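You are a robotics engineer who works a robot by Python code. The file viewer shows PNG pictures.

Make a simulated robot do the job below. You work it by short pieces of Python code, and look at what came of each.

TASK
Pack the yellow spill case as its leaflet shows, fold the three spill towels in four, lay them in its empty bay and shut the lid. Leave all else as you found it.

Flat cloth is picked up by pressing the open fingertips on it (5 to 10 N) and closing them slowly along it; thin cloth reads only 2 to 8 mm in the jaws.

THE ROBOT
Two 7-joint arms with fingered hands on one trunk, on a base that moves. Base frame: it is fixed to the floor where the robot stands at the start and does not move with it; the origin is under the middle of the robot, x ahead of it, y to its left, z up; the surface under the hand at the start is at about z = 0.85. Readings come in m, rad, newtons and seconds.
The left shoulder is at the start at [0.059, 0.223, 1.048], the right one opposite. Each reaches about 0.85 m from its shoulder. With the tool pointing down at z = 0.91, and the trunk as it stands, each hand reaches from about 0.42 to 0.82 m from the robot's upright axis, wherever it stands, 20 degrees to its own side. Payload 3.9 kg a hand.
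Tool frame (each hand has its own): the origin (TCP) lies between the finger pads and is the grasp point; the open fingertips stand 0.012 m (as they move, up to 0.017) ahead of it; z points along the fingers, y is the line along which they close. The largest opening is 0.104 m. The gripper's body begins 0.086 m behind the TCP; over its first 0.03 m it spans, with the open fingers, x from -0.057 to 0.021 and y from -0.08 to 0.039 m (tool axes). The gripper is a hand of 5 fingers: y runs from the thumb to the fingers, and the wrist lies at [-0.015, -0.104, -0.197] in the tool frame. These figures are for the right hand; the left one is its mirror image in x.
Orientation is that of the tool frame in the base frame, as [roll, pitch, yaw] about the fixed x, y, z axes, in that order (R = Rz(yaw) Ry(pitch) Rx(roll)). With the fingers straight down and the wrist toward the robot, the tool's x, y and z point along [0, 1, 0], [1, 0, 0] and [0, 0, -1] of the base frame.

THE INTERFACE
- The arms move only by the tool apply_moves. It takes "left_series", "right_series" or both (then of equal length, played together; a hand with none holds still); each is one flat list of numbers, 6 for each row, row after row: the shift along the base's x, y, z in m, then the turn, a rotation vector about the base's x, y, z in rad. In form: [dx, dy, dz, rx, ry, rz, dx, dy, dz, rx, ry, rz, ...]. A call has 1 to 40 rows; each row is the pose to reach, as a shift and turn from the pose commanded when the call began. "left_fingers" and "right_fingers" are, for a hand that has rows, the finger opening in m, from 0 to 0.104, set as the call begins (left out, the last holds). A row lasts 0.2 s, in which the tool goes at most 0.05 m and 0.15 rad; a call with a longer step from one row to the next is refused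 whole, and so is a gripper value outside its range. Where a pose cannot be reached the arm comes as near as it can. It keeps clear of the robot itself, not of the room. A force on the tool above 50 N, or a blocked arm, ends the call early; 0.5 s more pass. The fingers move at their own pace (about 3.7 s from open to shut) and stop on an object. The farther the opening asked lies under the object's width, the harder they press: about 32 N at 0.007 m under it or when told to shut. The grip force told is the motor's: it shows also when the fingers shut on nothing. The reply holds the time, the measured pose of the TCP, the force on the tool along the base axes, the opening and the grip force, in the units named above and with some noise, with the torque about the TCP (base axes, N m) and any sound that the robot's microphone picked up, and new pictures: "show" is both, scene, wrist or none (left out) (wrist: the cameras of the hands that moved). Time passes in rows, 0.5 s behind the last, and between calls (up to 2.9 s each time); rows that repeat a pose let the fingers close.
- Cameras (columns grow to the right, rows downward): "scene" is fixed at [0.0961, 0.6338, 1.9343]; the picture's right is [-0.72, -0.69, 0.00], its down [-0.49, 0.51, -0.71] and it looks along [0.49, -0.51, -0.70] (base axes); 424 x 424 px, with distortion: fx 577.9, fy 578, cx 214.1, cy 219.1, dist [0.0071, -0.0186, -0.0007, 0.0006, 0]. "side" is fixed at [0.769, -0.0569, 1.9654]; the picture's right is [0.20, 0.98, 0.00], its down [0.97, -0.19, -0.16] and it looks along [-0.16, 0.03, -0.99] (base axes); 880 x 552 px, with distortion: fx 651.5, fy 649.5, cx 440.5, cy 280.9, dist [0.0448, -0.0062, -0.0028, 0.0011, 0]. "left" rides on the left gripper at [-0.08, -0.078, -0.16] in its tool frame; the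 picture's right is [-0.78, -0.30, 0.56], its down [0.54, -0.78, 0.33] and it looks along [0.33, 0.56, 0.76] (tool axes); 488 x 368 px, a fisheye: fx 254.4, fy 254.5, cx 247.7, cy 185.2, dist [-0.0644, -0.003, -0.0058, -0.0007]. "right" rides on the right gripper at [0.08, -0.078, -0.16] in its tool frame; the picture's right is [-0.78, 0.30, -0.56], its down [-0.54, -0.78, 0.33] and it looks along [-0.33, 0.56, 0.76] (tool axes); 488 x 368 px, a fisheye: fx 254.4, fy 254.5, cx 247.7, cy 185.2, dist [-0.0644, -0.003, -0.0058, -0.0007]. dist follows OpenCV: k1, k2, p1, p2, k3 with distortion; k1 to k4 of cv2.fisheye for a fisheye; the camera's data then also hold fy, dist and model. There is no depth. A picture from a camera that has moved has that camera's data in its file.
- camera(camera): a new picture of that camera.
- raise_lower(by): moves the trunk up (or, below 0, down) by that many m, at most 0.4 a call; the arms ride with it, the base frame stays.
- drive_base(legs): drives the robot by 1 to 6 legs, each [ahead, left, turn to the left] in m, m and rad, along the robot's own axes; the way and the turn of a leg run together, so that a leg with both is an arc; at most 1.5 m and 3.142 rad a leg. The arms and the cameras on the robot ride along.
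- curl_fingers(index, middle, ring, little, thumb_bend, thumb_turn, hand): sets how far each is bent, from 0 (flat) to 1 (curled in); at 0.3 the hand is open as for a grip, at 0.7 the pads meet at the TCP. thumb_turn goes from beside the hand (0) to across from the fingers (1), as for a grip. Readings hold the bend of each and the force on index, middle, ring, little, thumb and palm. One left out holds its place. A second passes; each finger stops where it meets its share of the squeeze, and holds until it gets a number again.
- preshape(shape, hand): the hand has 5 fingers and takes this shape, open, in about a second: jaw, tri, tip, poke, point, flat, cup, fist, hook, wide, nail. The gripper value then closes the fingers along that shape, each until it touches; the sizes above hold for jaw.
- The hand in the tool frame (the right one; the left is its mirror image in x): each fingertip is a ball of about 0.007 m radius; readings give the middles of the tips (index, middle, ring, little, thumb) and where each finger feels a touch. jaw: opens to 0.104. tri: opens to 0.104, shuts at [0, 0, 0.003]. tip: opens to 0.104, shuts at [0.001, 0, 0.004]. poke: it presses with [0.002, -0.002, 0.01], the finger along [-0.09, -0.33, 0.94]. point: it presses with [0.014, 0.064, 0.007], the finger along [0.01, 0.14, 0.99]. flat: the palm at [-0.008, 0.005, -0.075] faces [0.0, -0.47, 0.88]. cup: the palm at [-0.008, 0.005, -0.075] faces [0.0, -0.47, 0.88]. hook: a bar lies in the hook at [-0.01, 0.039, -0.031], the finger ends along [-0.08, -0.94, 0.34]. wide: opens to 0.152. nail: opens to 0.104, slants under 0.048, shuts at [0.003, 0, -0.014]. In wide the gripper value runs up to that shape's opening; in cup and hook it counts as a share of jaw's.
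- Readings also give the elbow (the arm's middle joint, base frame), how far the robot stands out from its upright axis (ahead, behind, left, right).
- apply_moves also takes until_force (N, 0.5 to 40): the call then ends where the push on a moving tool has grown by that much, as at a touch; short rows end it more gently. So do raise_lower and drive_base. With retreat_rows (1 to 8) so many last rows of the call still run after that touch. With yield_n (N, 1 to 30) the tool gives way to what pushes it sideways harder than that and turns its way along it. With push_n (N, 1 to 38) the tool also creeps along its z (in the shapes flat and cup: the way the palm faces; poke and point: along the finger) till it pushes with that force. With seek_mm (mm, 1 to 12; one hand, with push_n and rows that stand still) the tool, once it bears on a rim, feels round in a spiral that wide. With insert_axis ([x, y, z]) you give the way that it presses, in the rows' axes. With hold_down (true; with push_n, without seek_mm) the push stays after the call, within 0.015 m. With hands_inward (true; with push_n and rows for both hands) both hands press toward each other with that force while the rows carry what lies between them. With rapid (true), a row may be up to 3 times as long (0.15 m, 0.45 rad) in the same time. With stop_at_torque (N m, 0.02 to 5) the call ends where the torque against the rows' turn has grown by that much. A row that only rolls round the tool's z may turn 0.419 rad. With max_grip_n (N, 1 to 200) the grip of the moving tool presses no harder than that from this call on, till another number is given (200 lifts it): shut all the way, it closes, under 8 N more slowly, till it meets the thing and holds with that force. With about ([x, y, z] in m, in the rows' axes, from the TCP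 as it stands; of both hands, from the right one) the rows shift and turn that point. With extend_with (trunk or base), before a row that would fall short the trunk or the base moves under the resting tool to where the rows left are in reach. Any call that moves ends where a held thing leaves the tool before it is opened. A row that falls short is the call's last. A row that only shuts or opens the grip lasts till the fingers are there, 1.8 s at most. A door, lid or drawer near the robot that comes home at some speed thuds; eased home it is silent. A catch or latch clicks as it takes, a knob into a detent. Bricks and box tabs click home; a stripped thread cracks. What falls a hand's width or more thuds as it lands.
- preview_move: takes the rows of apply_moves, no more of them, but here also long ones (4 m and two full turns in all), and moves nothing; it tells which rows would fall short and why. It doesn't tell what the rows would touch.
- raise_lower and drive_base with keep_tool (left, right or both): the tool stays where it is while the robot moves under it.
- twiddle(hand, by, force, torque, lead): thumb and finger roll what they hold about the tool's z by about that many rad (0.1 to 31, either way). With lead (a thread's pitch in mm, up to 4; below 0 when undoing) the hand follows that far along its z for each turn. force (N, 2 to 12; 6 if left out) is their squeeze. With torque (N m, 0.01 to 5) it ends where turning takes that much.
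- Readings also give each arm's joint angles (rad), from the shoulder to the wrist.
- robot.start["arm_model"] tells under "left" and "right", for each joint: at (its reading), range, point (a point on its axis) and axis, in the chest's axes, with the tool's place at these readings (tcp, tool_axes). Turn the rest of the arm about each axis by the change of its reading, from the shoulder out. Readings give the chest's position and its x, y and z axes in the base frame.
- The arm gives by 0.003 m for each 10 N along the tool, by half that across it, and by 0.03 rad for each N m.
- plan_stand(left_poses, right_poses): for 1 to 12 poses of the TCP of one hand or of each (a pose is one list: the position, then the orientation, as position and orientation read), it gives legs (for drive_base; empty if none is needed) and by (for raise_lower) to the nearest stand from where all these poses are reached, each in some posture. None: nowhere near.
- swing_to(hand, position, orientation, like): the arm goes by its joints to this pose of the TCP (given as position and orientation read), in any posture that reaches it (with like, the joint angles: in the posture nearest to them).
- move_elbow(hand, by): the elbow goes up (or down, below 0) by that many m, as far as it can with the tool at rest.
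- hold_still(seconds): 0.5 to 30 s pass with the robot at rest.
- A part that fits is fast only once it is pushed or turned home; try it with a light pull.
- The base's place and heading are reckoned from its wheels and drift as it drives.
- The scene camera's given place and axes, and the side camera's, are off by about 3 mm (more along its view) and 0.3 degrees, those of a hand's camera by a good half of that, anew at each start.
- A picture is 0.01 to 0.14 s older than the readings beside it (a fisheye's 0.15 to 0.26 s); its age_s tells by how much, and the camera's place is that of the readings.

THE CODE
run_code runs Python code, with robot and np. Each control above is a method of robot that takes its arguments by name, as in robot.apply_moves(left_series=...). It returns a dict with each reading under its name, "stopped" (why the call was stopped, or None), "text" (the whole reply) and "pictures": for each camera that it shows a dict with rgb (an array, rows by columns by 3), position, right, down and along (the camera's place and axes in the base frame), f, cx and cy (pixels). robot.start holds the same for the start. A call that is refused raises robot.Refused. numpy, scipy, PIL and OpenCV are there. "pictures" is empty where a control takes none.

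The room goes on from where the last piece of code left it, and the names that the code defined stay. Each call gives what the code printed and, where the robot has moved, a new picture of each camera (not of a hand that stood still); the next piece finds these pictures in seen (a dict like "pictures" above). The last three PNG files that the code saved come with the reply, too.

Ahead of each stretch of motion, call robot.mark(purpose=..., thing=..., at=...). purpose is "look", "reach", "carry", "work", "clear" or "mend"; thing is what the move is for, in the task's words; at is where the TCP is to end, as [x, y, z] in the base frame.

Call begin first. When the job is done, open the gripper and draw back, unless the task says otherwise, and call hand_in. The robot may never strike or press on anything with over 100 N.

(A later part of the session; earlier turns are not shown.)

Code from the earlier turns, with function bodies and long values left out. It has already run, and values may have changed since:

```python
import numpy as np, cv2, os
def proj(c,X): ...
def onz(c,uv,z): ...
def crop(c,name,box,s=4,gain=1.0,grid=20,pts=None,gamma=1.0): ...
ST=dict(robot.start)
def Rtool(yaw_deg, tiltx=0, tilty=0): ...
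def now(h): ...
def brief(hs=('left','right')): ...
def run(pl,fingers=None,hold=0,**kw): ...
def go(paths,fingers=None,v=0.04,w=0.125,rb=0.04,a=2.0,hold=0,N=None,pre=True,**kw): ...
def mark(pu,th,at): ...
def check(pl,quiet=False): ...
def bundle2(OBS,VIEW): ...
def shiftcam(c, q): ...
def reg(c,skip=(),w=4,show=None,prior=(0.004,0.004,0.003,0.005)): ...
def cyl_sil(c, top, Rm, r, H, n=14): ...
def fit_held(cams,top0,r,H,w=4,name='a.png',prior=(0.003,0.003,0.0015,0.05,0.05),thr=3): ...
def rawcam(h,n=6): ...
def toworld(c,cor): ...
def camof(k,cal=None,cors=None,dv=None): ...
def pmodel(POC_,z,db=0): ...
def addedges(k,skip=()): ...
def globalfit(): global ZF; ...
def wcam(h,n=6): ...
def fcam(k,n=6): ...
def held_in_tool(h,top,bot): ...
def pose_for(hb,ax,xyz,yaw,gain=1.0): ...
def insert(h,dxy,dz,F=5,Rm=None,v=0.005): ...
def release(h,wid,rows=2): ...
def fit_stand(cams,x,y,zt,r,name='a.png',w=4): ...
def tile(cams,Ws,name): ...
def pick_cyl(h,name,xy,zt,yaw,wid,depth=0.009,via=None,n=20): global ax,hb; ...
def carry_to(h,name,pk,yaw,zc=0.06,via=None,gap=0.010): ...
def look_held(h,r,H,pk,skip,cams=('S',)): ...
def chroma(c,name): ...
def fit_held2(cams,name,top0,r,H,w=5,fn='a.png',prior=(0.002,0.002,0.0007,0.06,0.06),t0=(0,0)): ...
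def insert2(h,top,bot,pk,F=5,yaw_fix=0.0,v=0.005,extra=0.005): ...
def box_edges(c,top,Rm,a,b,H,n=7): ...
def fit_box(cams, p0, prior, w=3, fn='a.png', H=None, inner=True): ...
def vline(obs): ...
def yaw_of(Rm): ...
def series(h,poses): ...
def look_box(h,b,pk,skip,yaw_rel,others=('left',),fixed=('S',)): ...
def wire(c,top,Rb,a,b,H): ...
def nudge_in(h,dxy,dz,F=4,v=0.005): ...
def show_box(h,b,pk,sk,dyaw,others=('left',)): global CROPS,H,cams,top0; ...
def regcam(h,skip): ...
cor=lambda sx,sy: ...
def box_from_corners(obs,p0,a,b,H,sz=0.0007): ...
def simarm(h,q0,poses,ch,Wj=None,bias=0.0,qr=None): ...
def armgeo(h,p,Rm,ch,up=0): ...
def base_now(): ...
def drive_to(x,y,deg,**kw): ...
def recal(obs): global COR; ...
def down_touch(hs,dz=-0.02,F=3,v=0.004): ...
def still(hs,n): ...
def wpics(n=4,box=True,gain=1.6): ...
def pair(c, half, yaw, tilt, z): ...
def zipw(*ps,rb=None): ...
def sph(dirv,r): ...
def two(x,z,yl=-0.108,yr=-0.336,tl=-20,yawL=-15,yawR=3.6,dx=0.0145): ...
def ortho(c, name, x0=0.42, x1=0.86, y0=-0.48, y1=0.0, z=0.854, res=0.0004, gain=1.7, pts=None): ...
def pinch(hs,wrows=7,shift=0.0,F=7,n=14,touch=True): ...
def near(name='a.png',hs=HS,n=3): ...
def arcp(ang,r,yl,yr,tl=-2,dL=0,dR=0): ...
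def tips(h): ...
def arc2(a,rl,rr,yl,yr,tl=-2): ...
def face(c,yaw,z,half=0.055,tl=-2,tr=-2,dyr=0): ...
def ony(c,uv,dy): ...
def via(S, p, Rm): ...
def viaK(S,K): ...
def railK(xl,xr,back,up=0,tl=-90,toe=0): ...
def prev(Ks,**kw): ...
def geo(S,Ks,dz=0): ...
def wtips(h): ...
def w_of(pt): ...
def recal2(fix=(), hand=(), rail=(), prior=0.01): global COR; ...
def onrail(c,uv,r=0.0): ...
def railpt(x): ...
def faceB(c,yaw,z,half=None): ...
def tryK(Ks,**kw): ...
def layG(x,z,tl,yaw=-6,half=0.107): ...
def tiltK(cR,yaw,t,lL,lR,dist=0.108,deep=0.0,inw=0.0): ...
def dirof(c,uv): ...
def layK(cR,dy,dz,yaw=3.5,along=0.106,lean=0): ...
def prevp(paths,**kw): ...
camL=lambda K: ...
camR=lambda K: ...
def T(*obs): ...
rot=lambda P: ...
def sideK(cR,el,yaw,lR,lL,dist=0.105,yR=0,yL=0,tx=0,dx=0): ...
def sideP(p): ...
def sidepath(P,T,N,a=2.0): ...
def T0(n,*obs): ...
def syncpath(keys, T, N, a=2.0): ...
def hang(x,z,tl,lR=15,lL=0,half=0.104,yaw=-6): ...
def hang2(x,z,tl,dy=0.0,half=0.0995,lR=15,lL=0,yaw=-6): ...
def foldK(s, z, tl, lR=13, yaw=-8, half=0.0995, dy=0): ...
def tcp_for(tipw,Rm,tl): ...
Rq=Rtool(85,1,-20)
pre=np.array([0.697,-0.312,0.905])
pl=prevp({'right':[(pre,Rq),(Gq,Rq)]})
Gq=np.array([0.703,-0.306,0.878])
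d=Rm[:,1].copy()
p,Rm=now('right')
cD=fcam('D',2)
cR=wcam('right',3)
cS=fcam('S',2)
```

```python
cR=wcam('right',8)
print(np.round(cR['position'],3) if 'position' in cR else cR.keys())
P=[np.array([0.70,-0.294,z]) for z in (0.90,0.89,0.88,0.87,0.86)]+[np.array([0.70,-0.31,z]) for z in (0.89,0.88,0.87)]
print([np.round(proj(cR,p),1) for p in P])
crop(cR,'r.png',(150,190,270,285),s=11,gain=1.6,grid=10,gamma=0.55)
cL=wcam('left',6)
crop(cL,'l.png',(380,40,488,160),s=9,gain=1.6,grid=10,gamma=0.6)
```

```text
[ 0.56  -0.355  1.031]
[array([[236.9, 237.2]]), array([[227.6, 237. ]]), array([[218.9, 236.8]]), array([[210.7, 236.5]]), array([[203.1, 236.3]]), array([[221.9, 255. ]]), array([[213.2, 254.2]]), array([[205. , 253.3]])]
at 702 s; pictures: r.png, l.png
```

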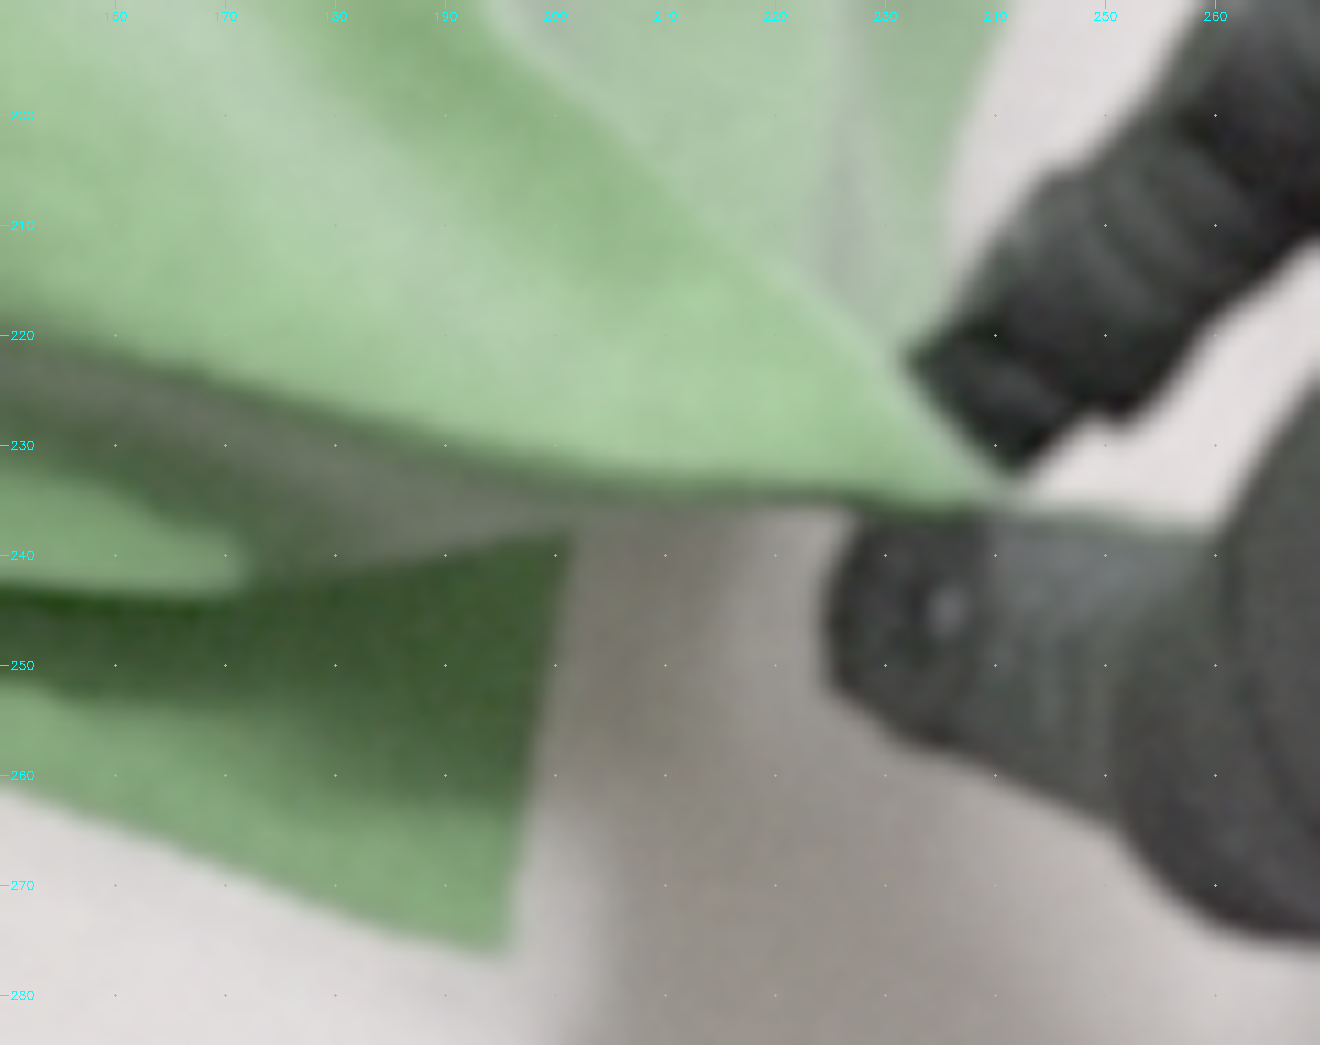

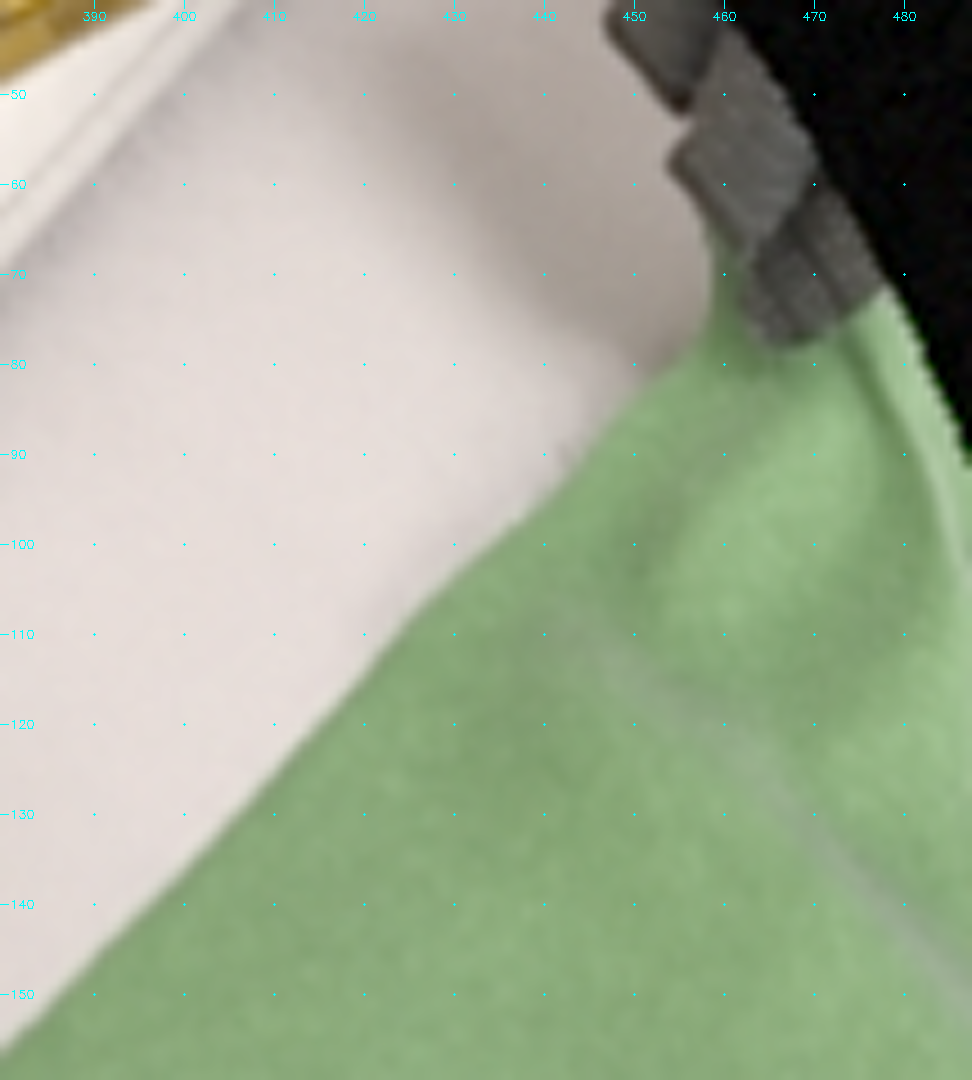

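```python
p,Rm=now('right')
Ra=Rtool(85,16,-20); Rb=Rtool(85,6,-20)
path={'right':[(np.array([0.697,-0.293,0.897]),Ra),(np.array([0.697,-0.283,0.882]),Ra),(np.array([0.697,-0.266,0.870]),Rb)]}
pl=prevp(path,v=0.006,w=0.06,rb=0.008)
if check(pl,True):
    mark('mend','green spill towel: lay the corner out',path['right'][-1][0])
    run(pl); brief(['right'])
    cD=fcam('D',2); cR=wcam('right',5); cS=fcam('S',2)
    crop(cR,'r.png',(100,140,340,340),s=5,gain=1.6,gamma=0.7)
    ortho(cR,'o.png',0.56,0.78,-0.40,-0.18,z=0.856,res=0.0002)
```

```text
13 ['every row is in reach']
t 704.6 stopped: None
  right [ 0.697  -0.2655  0.8704] yaw 83.0 z [ 0.328 -0.132 -0.935] F [0.2, -0.9, -0.6] w 0.0 g 14.3 ff [0.1, 0.0, 0.0, 0.0, 0.0, 0.1] 
    q [ 1.63  0.43 -1.28  1.    1.83 -1.3  -1.48] elb [0.325, -0.36, 1.03]
  * right joints allow a turn about the tool's z of: [4.363, -0.698]
at 707 s; pictures: scene, right, side, r.png, o.png
```

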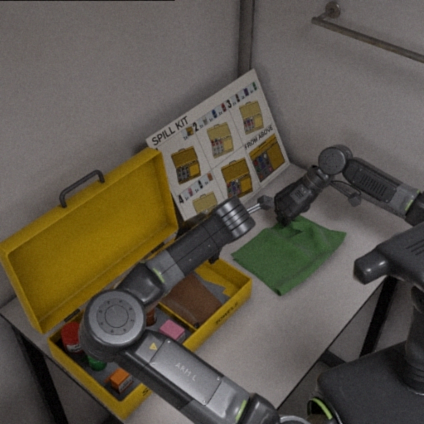

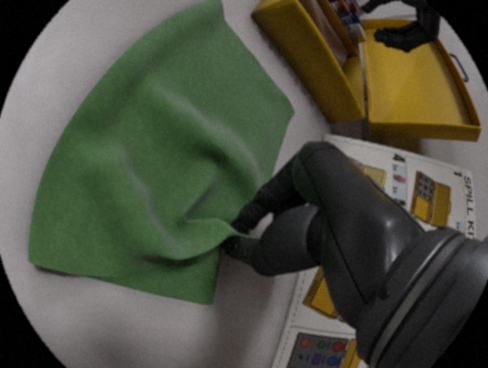

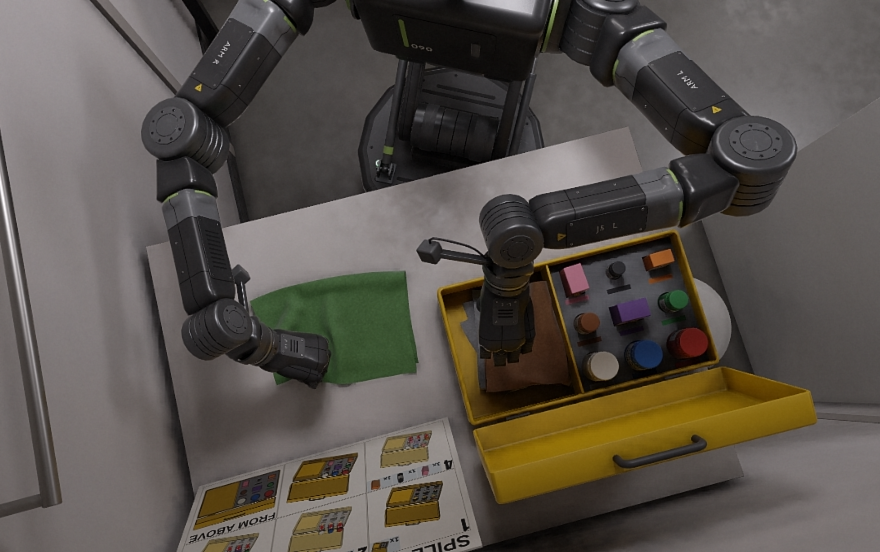

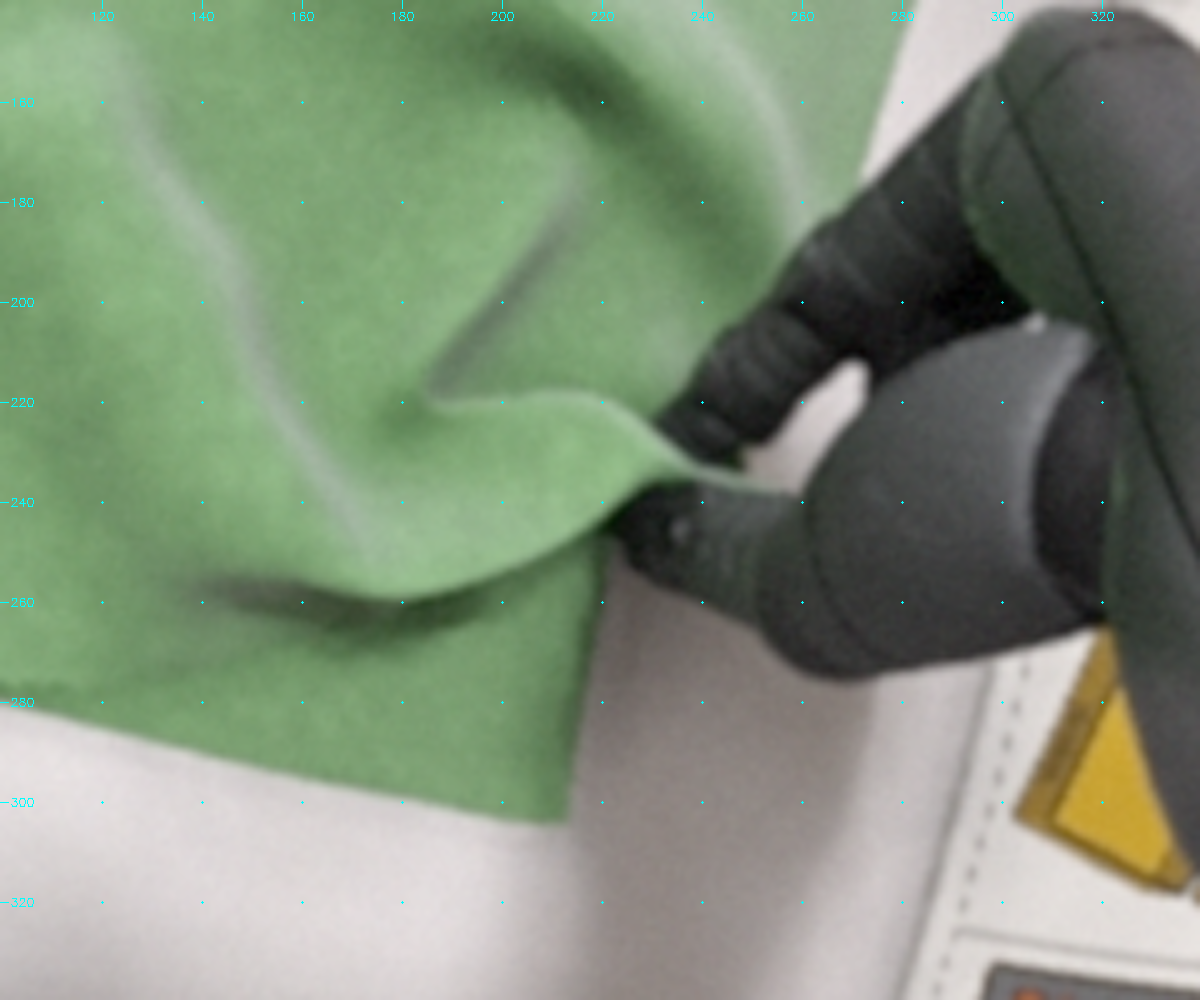

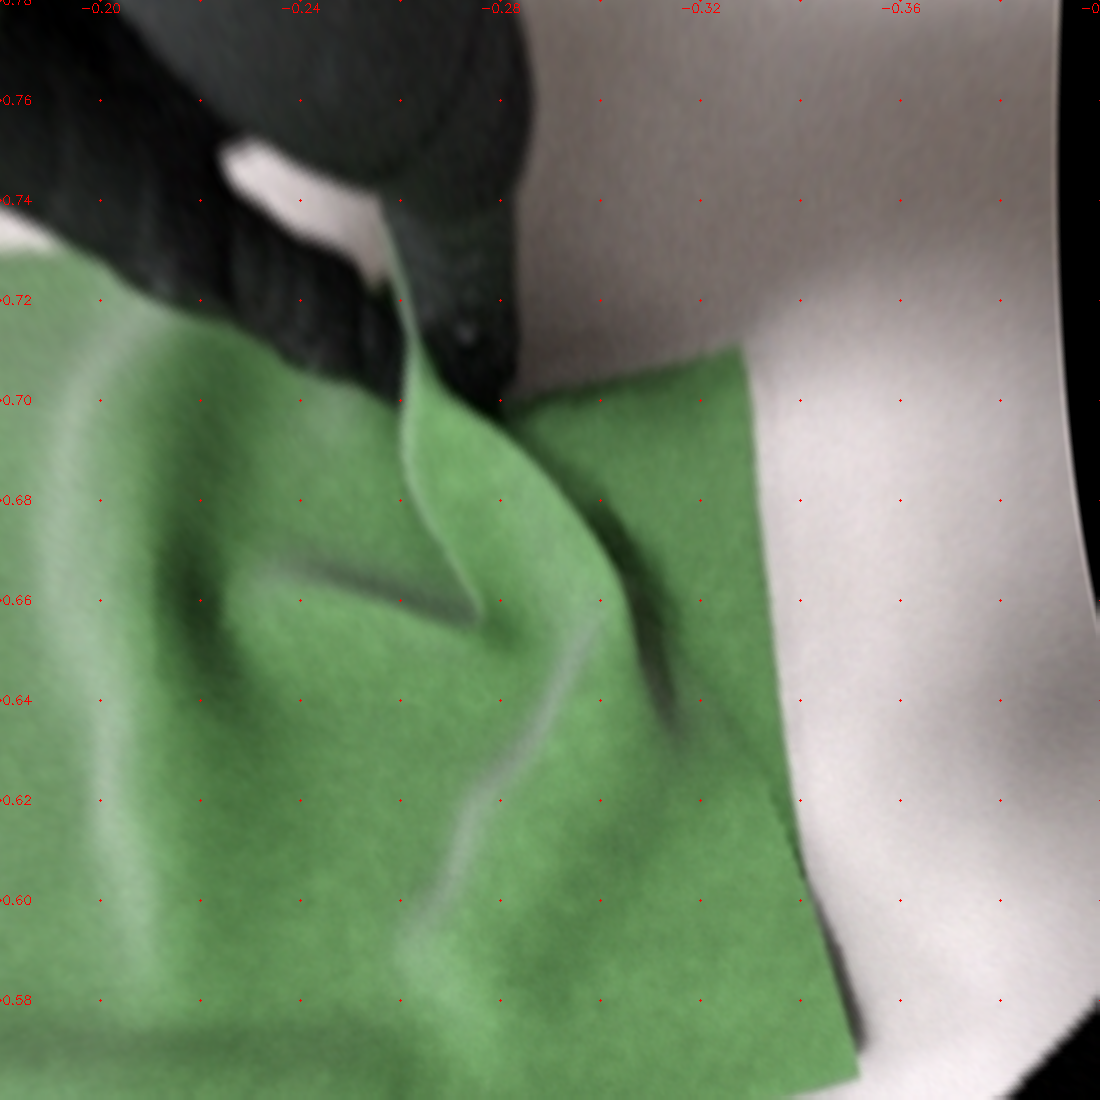

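```python
Ra=Rtool(85,18,-20); Rb=Rtool(85,32,-20)
path={'right':[(np.array([0.698,-0.280,0.886]),Ra),(np.array([0.699,-0.303,0.884]),Rb),(np.array([0.699,-0.297,0.867]),Rb)]}
pl=prevp(path,v=0.008,w=0.07,rb=0.008)
if check(pl,True):
    mark('mend','green spill towel: lay the corner out',path['right'][-1][0])
    run(pl); brief(['right']); print(np.round(wtips('right')[[0,4]],4))
    p,Rm=now('right')
    run({'right':[(p-Rm[:,1]*0.02*min(1,(i+1)/7),Rm) for i in range(8)]},{'right':0.042}); brief(['right']); print(np.round(wtips('right')[[0,4]],4))
    cD=fcam('D',2); cR=wcam('right',5); cS=fcam('S',2)
    crop(cR,'r.png',(100,140,340,340),s=5,gain=1.6,gamma=0.7)
    ortho(cR,'o.png',0.56,0.78,-0.40,-0.18,z=0.856,res=0.0002)
    ortho(cD,'d.png',0.56,0.78,-0.40,-0.18,z=0.856,res=0.0002)
```

```text
11 ['every row is in reach']
t 709.5 stopped: None
  right [ 0.6994 -0.2969  0.8667] yaw 72.8 z [ 0.245 -0.554 -0.796] F [0.5, -1.0, 0.1] w 0.0 g 13.8 ff [0.1, 0.0, 0.0, 0.0, 0.1, 0.0] 
    q [ 1.75  0.39 -1.51  1.12  1.5  -1.28 -1.17] elb [0.337, -0.349, 1.063]
  * right joints allow a turn about the tool's z of: [3.84, -0.873]
[[ 0.6993 -0.2954  0.8607]
 [ 0.6977 -0.3087  0.869 ]]
t 711.6 stopped: None
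  right [ 0.6943 -0.3133  0.8784] yaw 72.4 z [ 0.24  -0.555 -0.797] F [0.4, -0.2, 2.2] w 0.0412 g 0.1 ff [0.0, 0.1, 0.0, 0.1, 0.0, 0.0] 
    q [ 1.76  0.42 -1.5   1.12  1.51 -1.3  -1.2 ] elb [0.33, -0.356, 1.067]
  * right joints allow a turn about the tool's z of: [4.014, -0.873]
[[ 0.7034 -0.2911  0.8589]
 [ 0.6874 -0.3391  0.8905]]
at 712 s; pictures: scene, right, side, r.png, o.png, d.png
```

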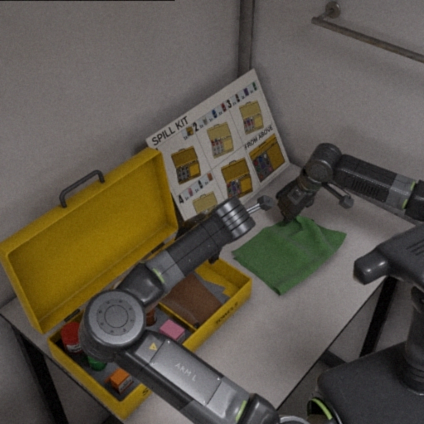

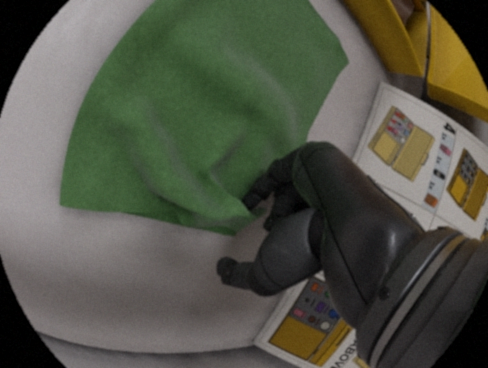

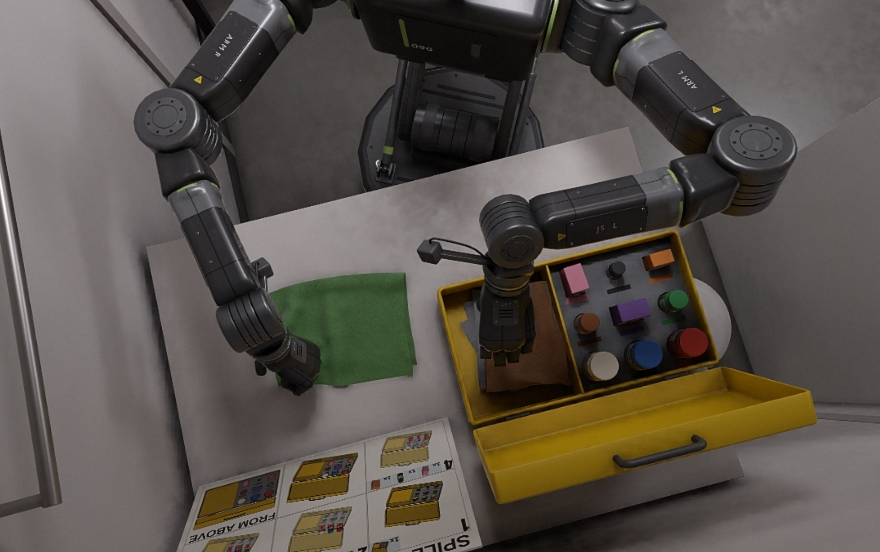

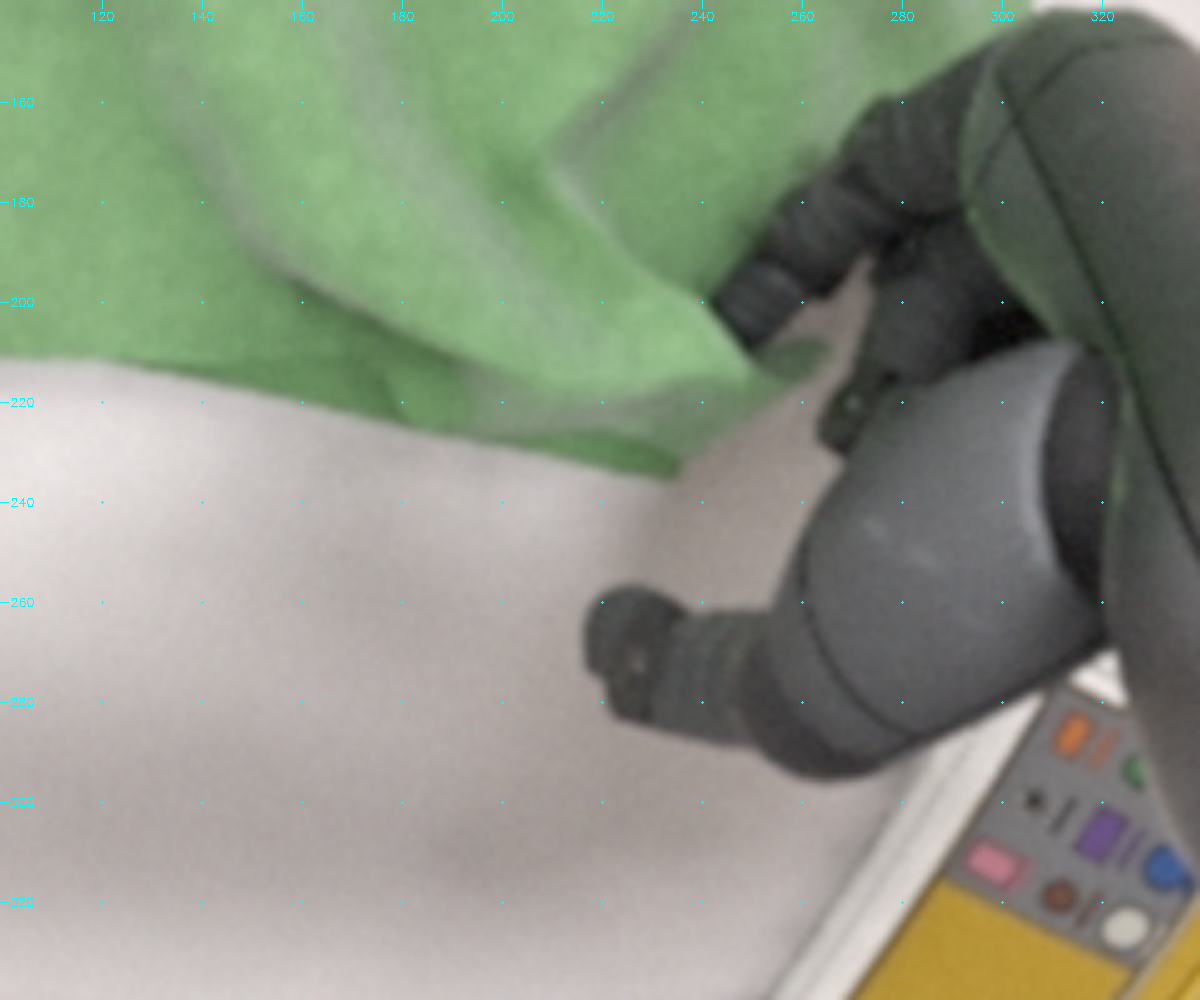

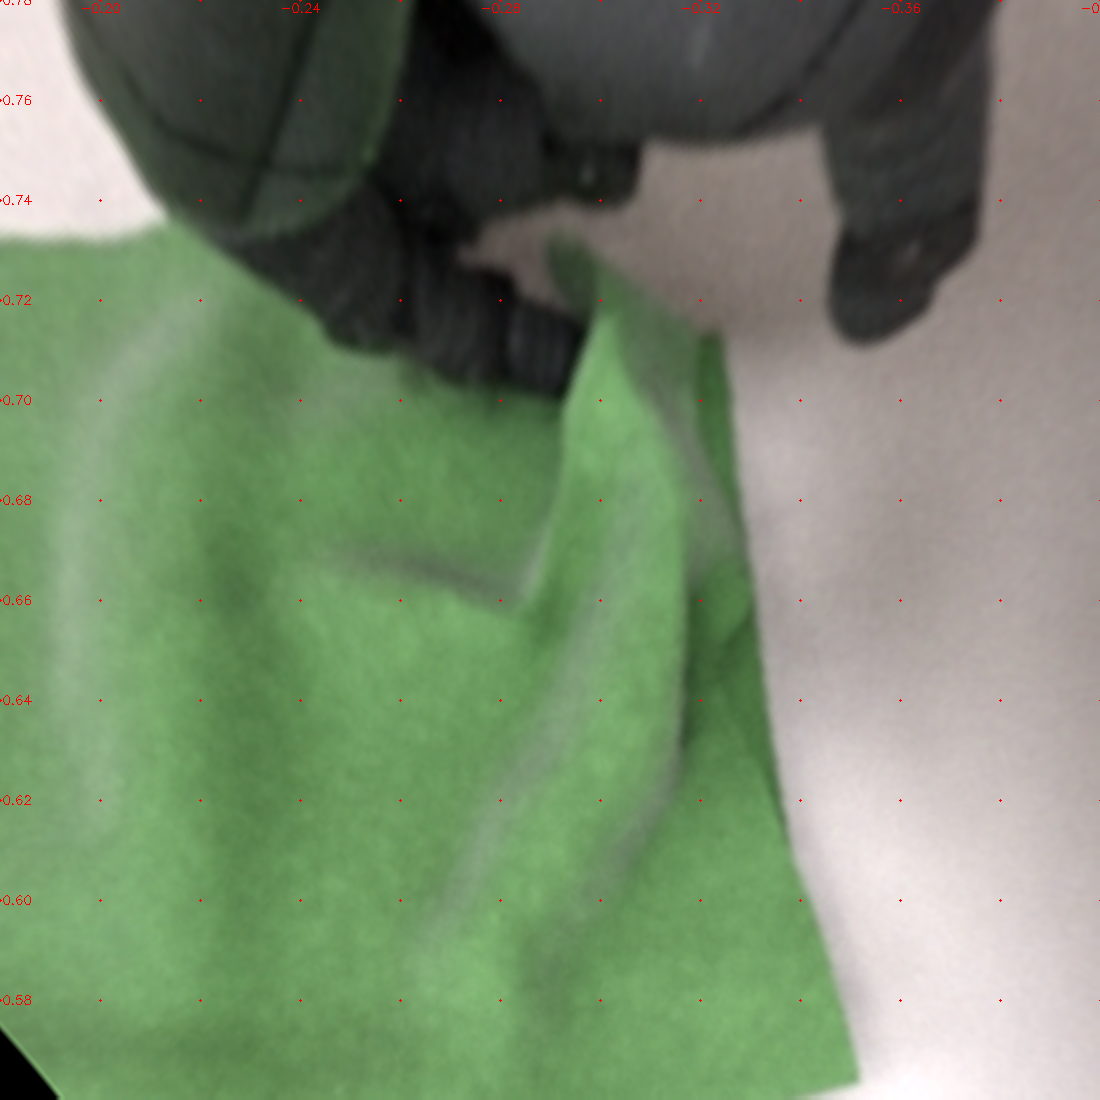

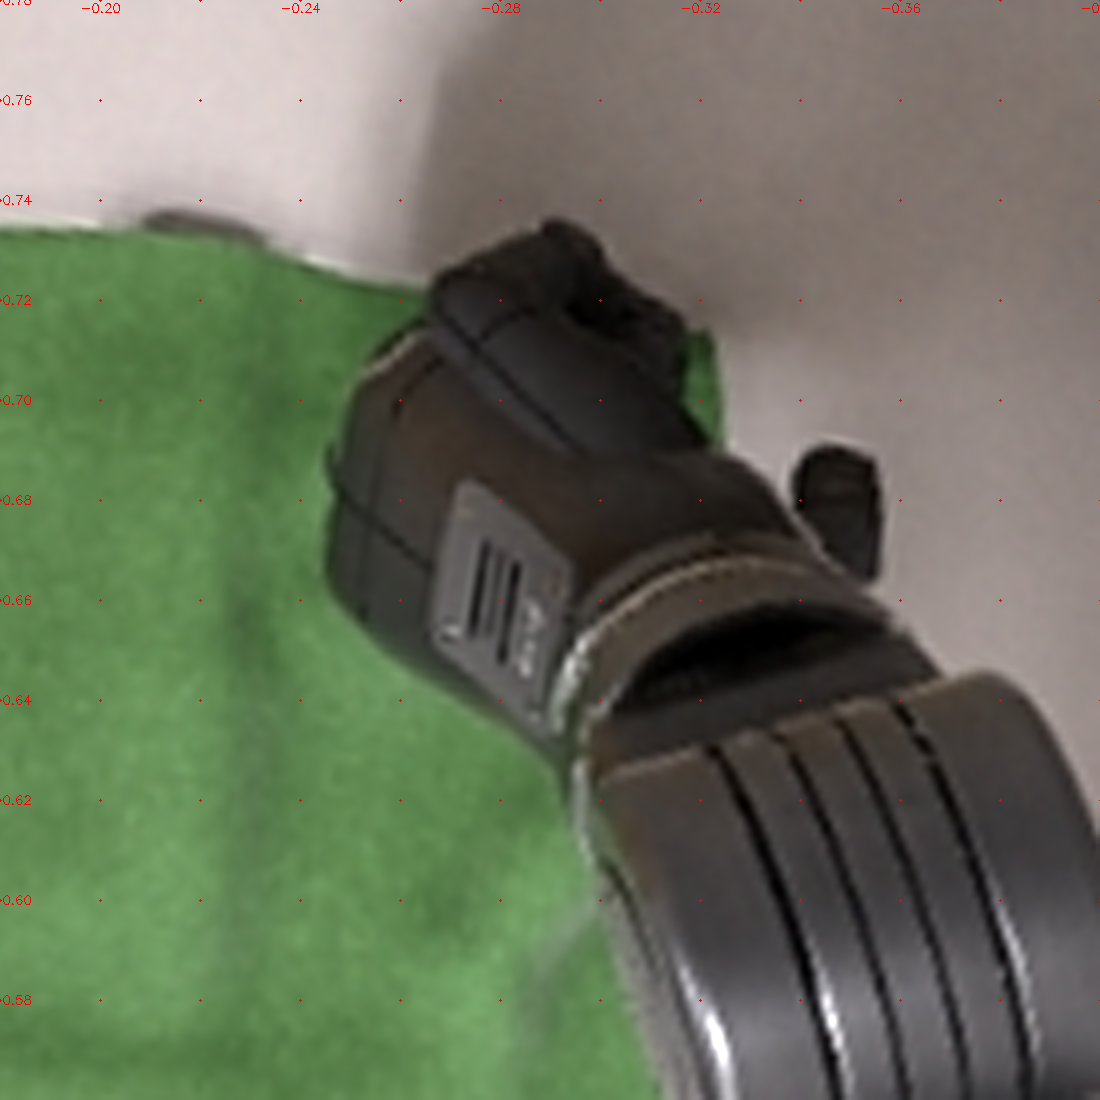

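```python
p,Rm=now('right')
preR=np.array([0.60,-0.245,0.935]); RpR=Rtool(88,0,-4)
mark('clear','green spill towel',preR)
go({'right':[(p+[0,0.006,0.012],Rm),(p+[-0.01,0.012,0.05],Rtool(85,24,-18)),(preR,RpR)]},v=0.022,w=0.1,rb=0.015); brief(['right'])
cD=fcam('D',6); cS=fcam('S',6); cL=wcam('left',8); cR=wcam('right',4)
ortho(cD,'o.png',0.50,0.78,-0.40,-0.04,z=0.856,res=0.0003)
ortho(cS,'s.png',0.50,0.78,-0.40,-0.04,z=0.856,res=0.0003)
ortho(cL,'l.png',0.58,0.85,-0.06,0.19,z=0.862,res=0.00025)
```

```text
t 714.1 stopped: None
  right [ 0.5992 -0.2455  0.9335] yaw 88.3 z [ 0.068 -0.006 -0.998] F [0.3, -0.8, -0.6] w 0.0438 g 0.1 ff [0.0, 0.0, 0.1, 0.0, 0.0, 0.0] 
    q [ 1.7   0.54 -1.24  1.18  2.03 -1.61 -1.27] elb [0.299, -0.384, 1.054]
  * right joints allow a turn about the tool's z of: [4.363, -1.571]
at 714 s; pictures: scene, right, side, o.png, s.png, l.png
```

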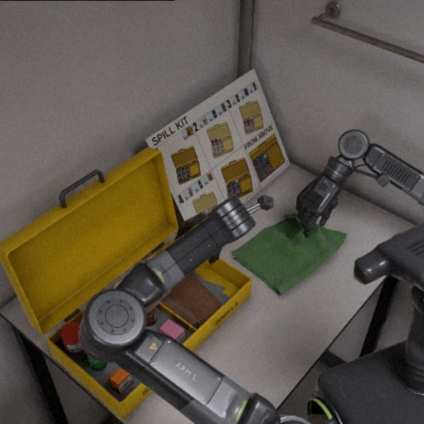

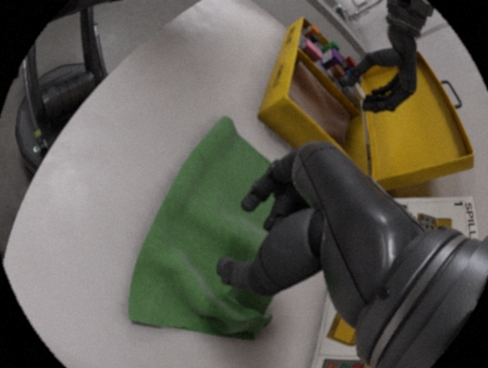

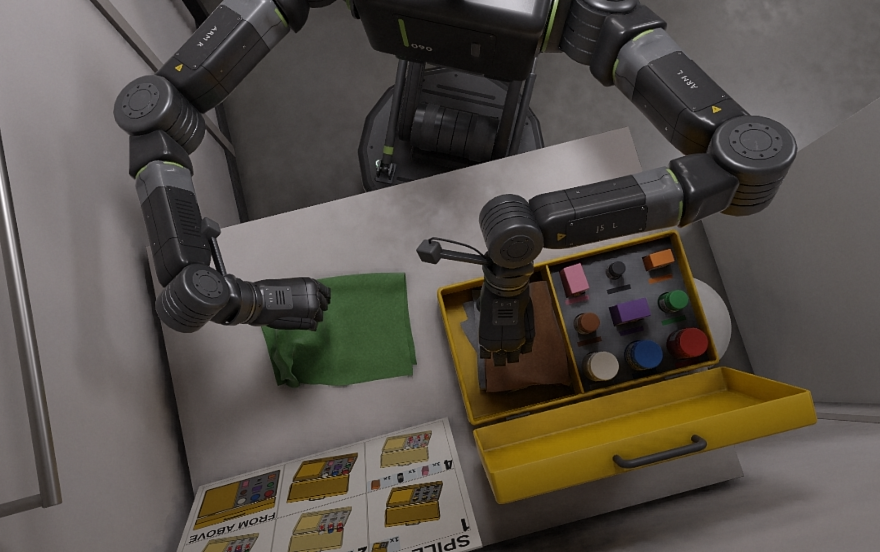

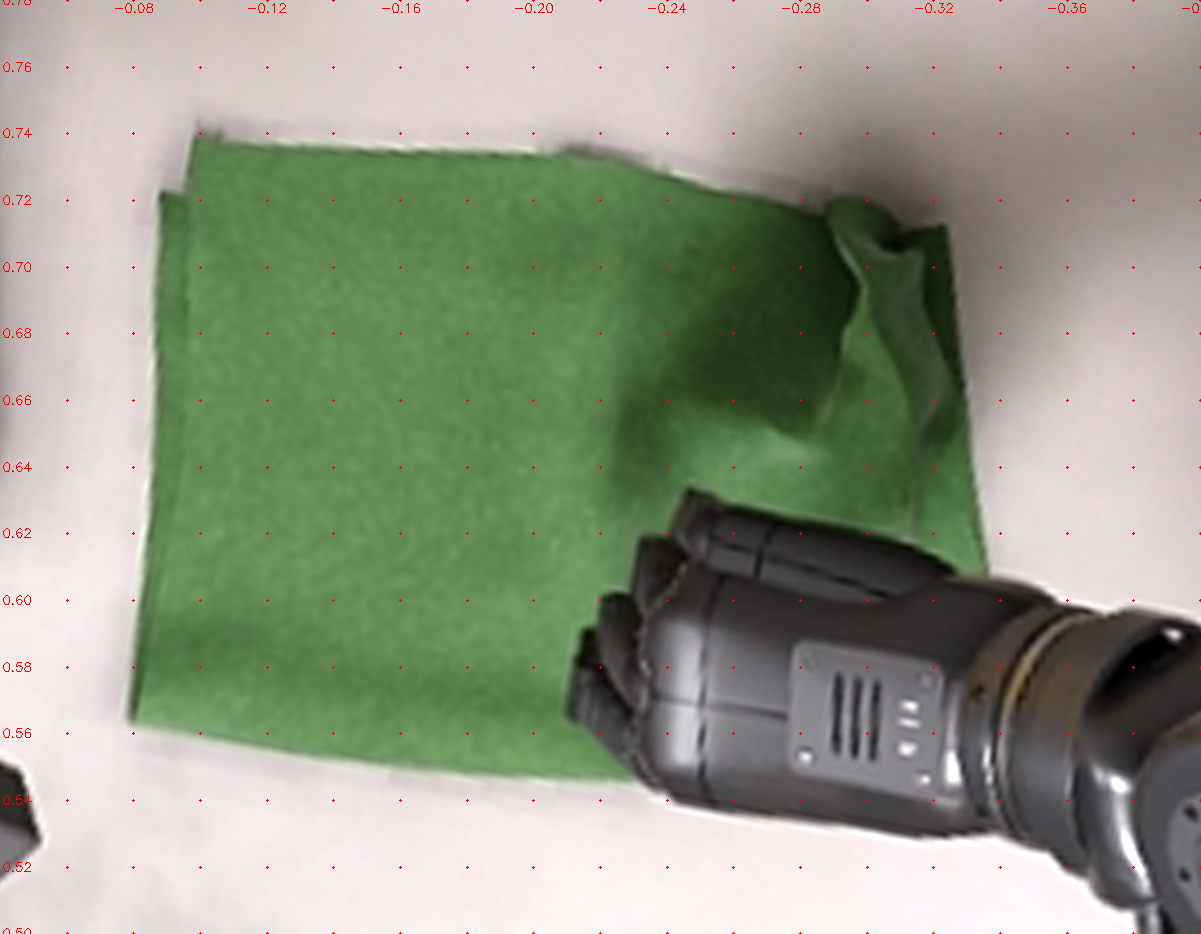

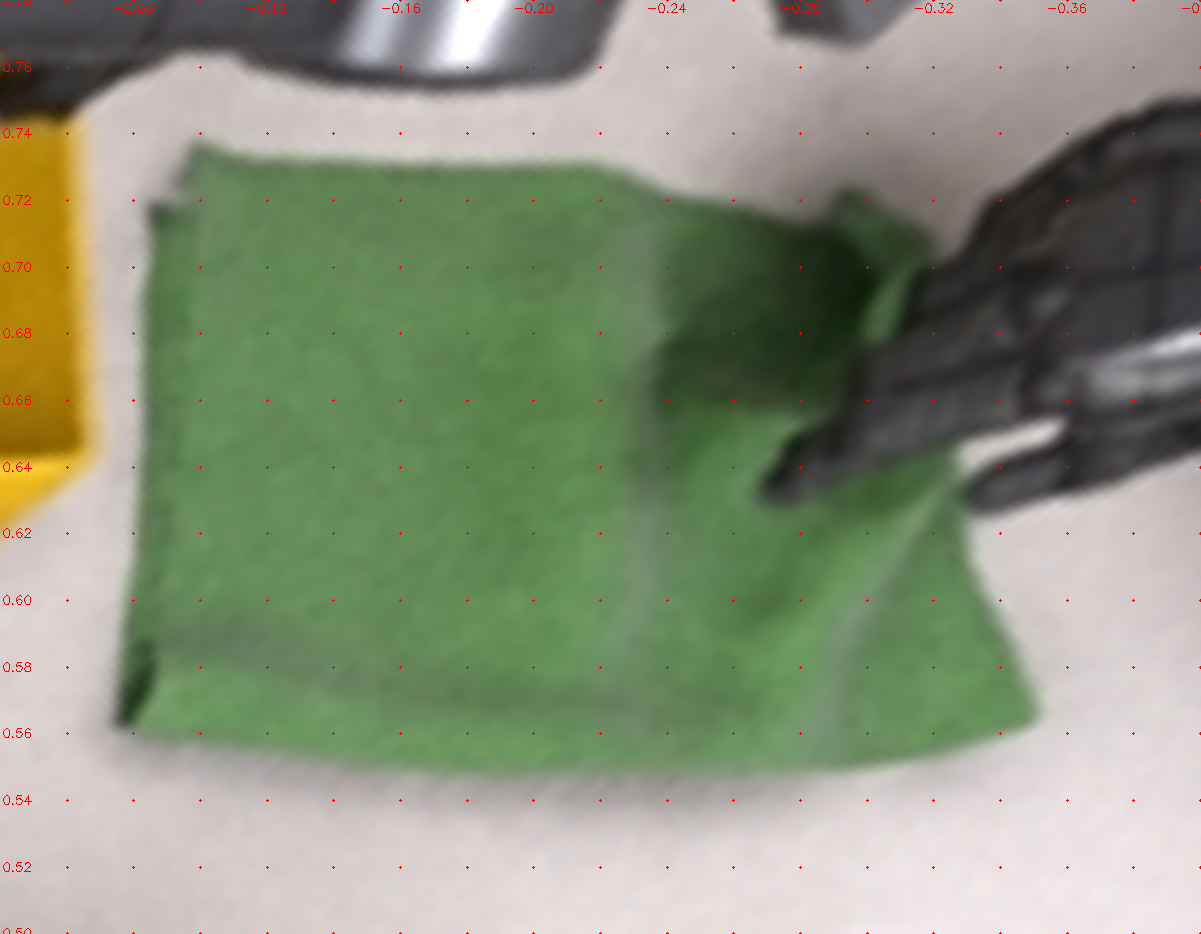

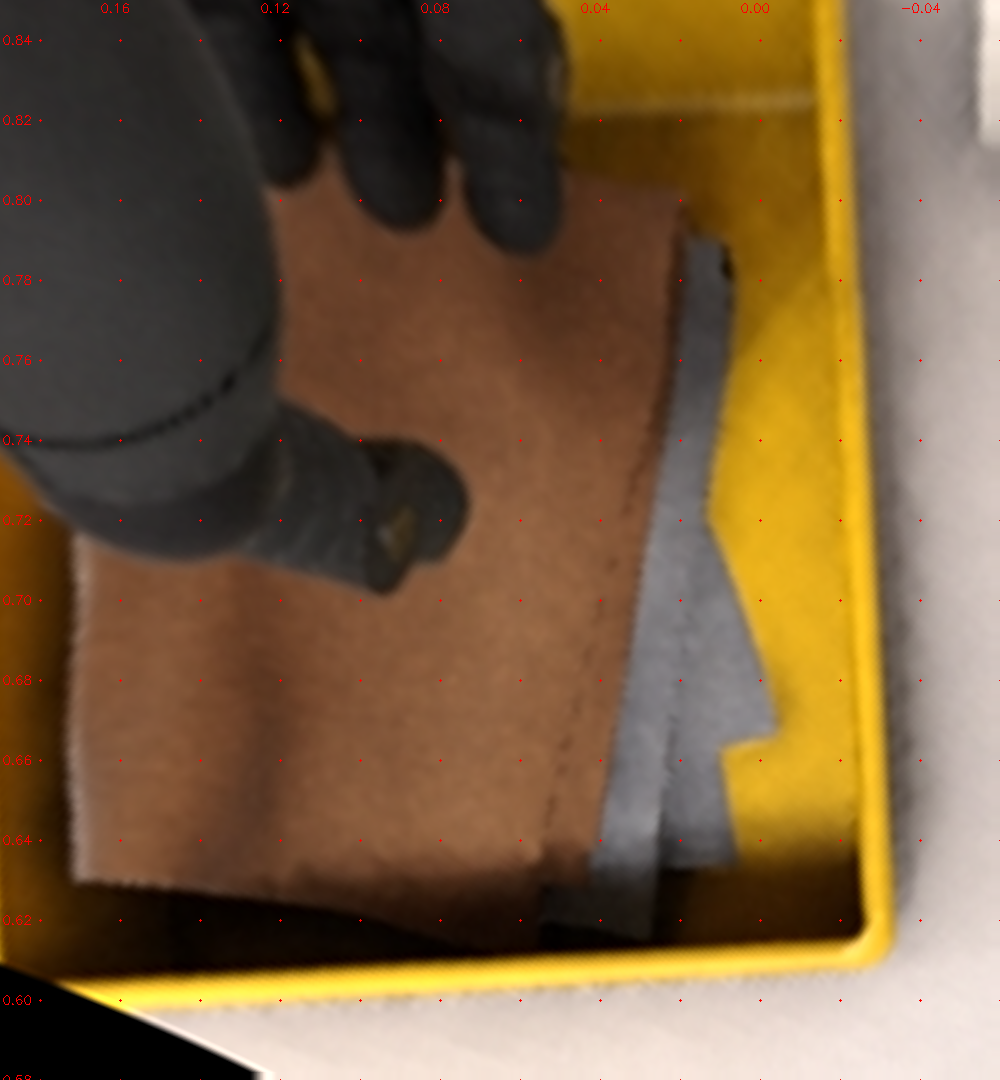

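```python
cL=wcam('left',10); cD=fcam('D',10)
crop(cL,'l.png',(300,215,390,320),s=11,gain=2.0,grid=10,gamma=0.8)
crop(cD,'d.png',(440,275,500,355),s=14,gain=2.0,grid=10,gamma=0.8)
for tl in (-10,-16):
    Rk=Rtool(-90,tl,0)
    pl=prevp({'left':[(np.array([0.68,0.02,0.93]),Rk),(np.array([0.677,0.006,0.866]),Rk),(np.array([0.645,0.01,0.866]),Rk)]})
```

```text
16 ['every row is in reach']
16 ['every row is in reach']
at 714 s; pictures: scene, side, l.png, d.png
```

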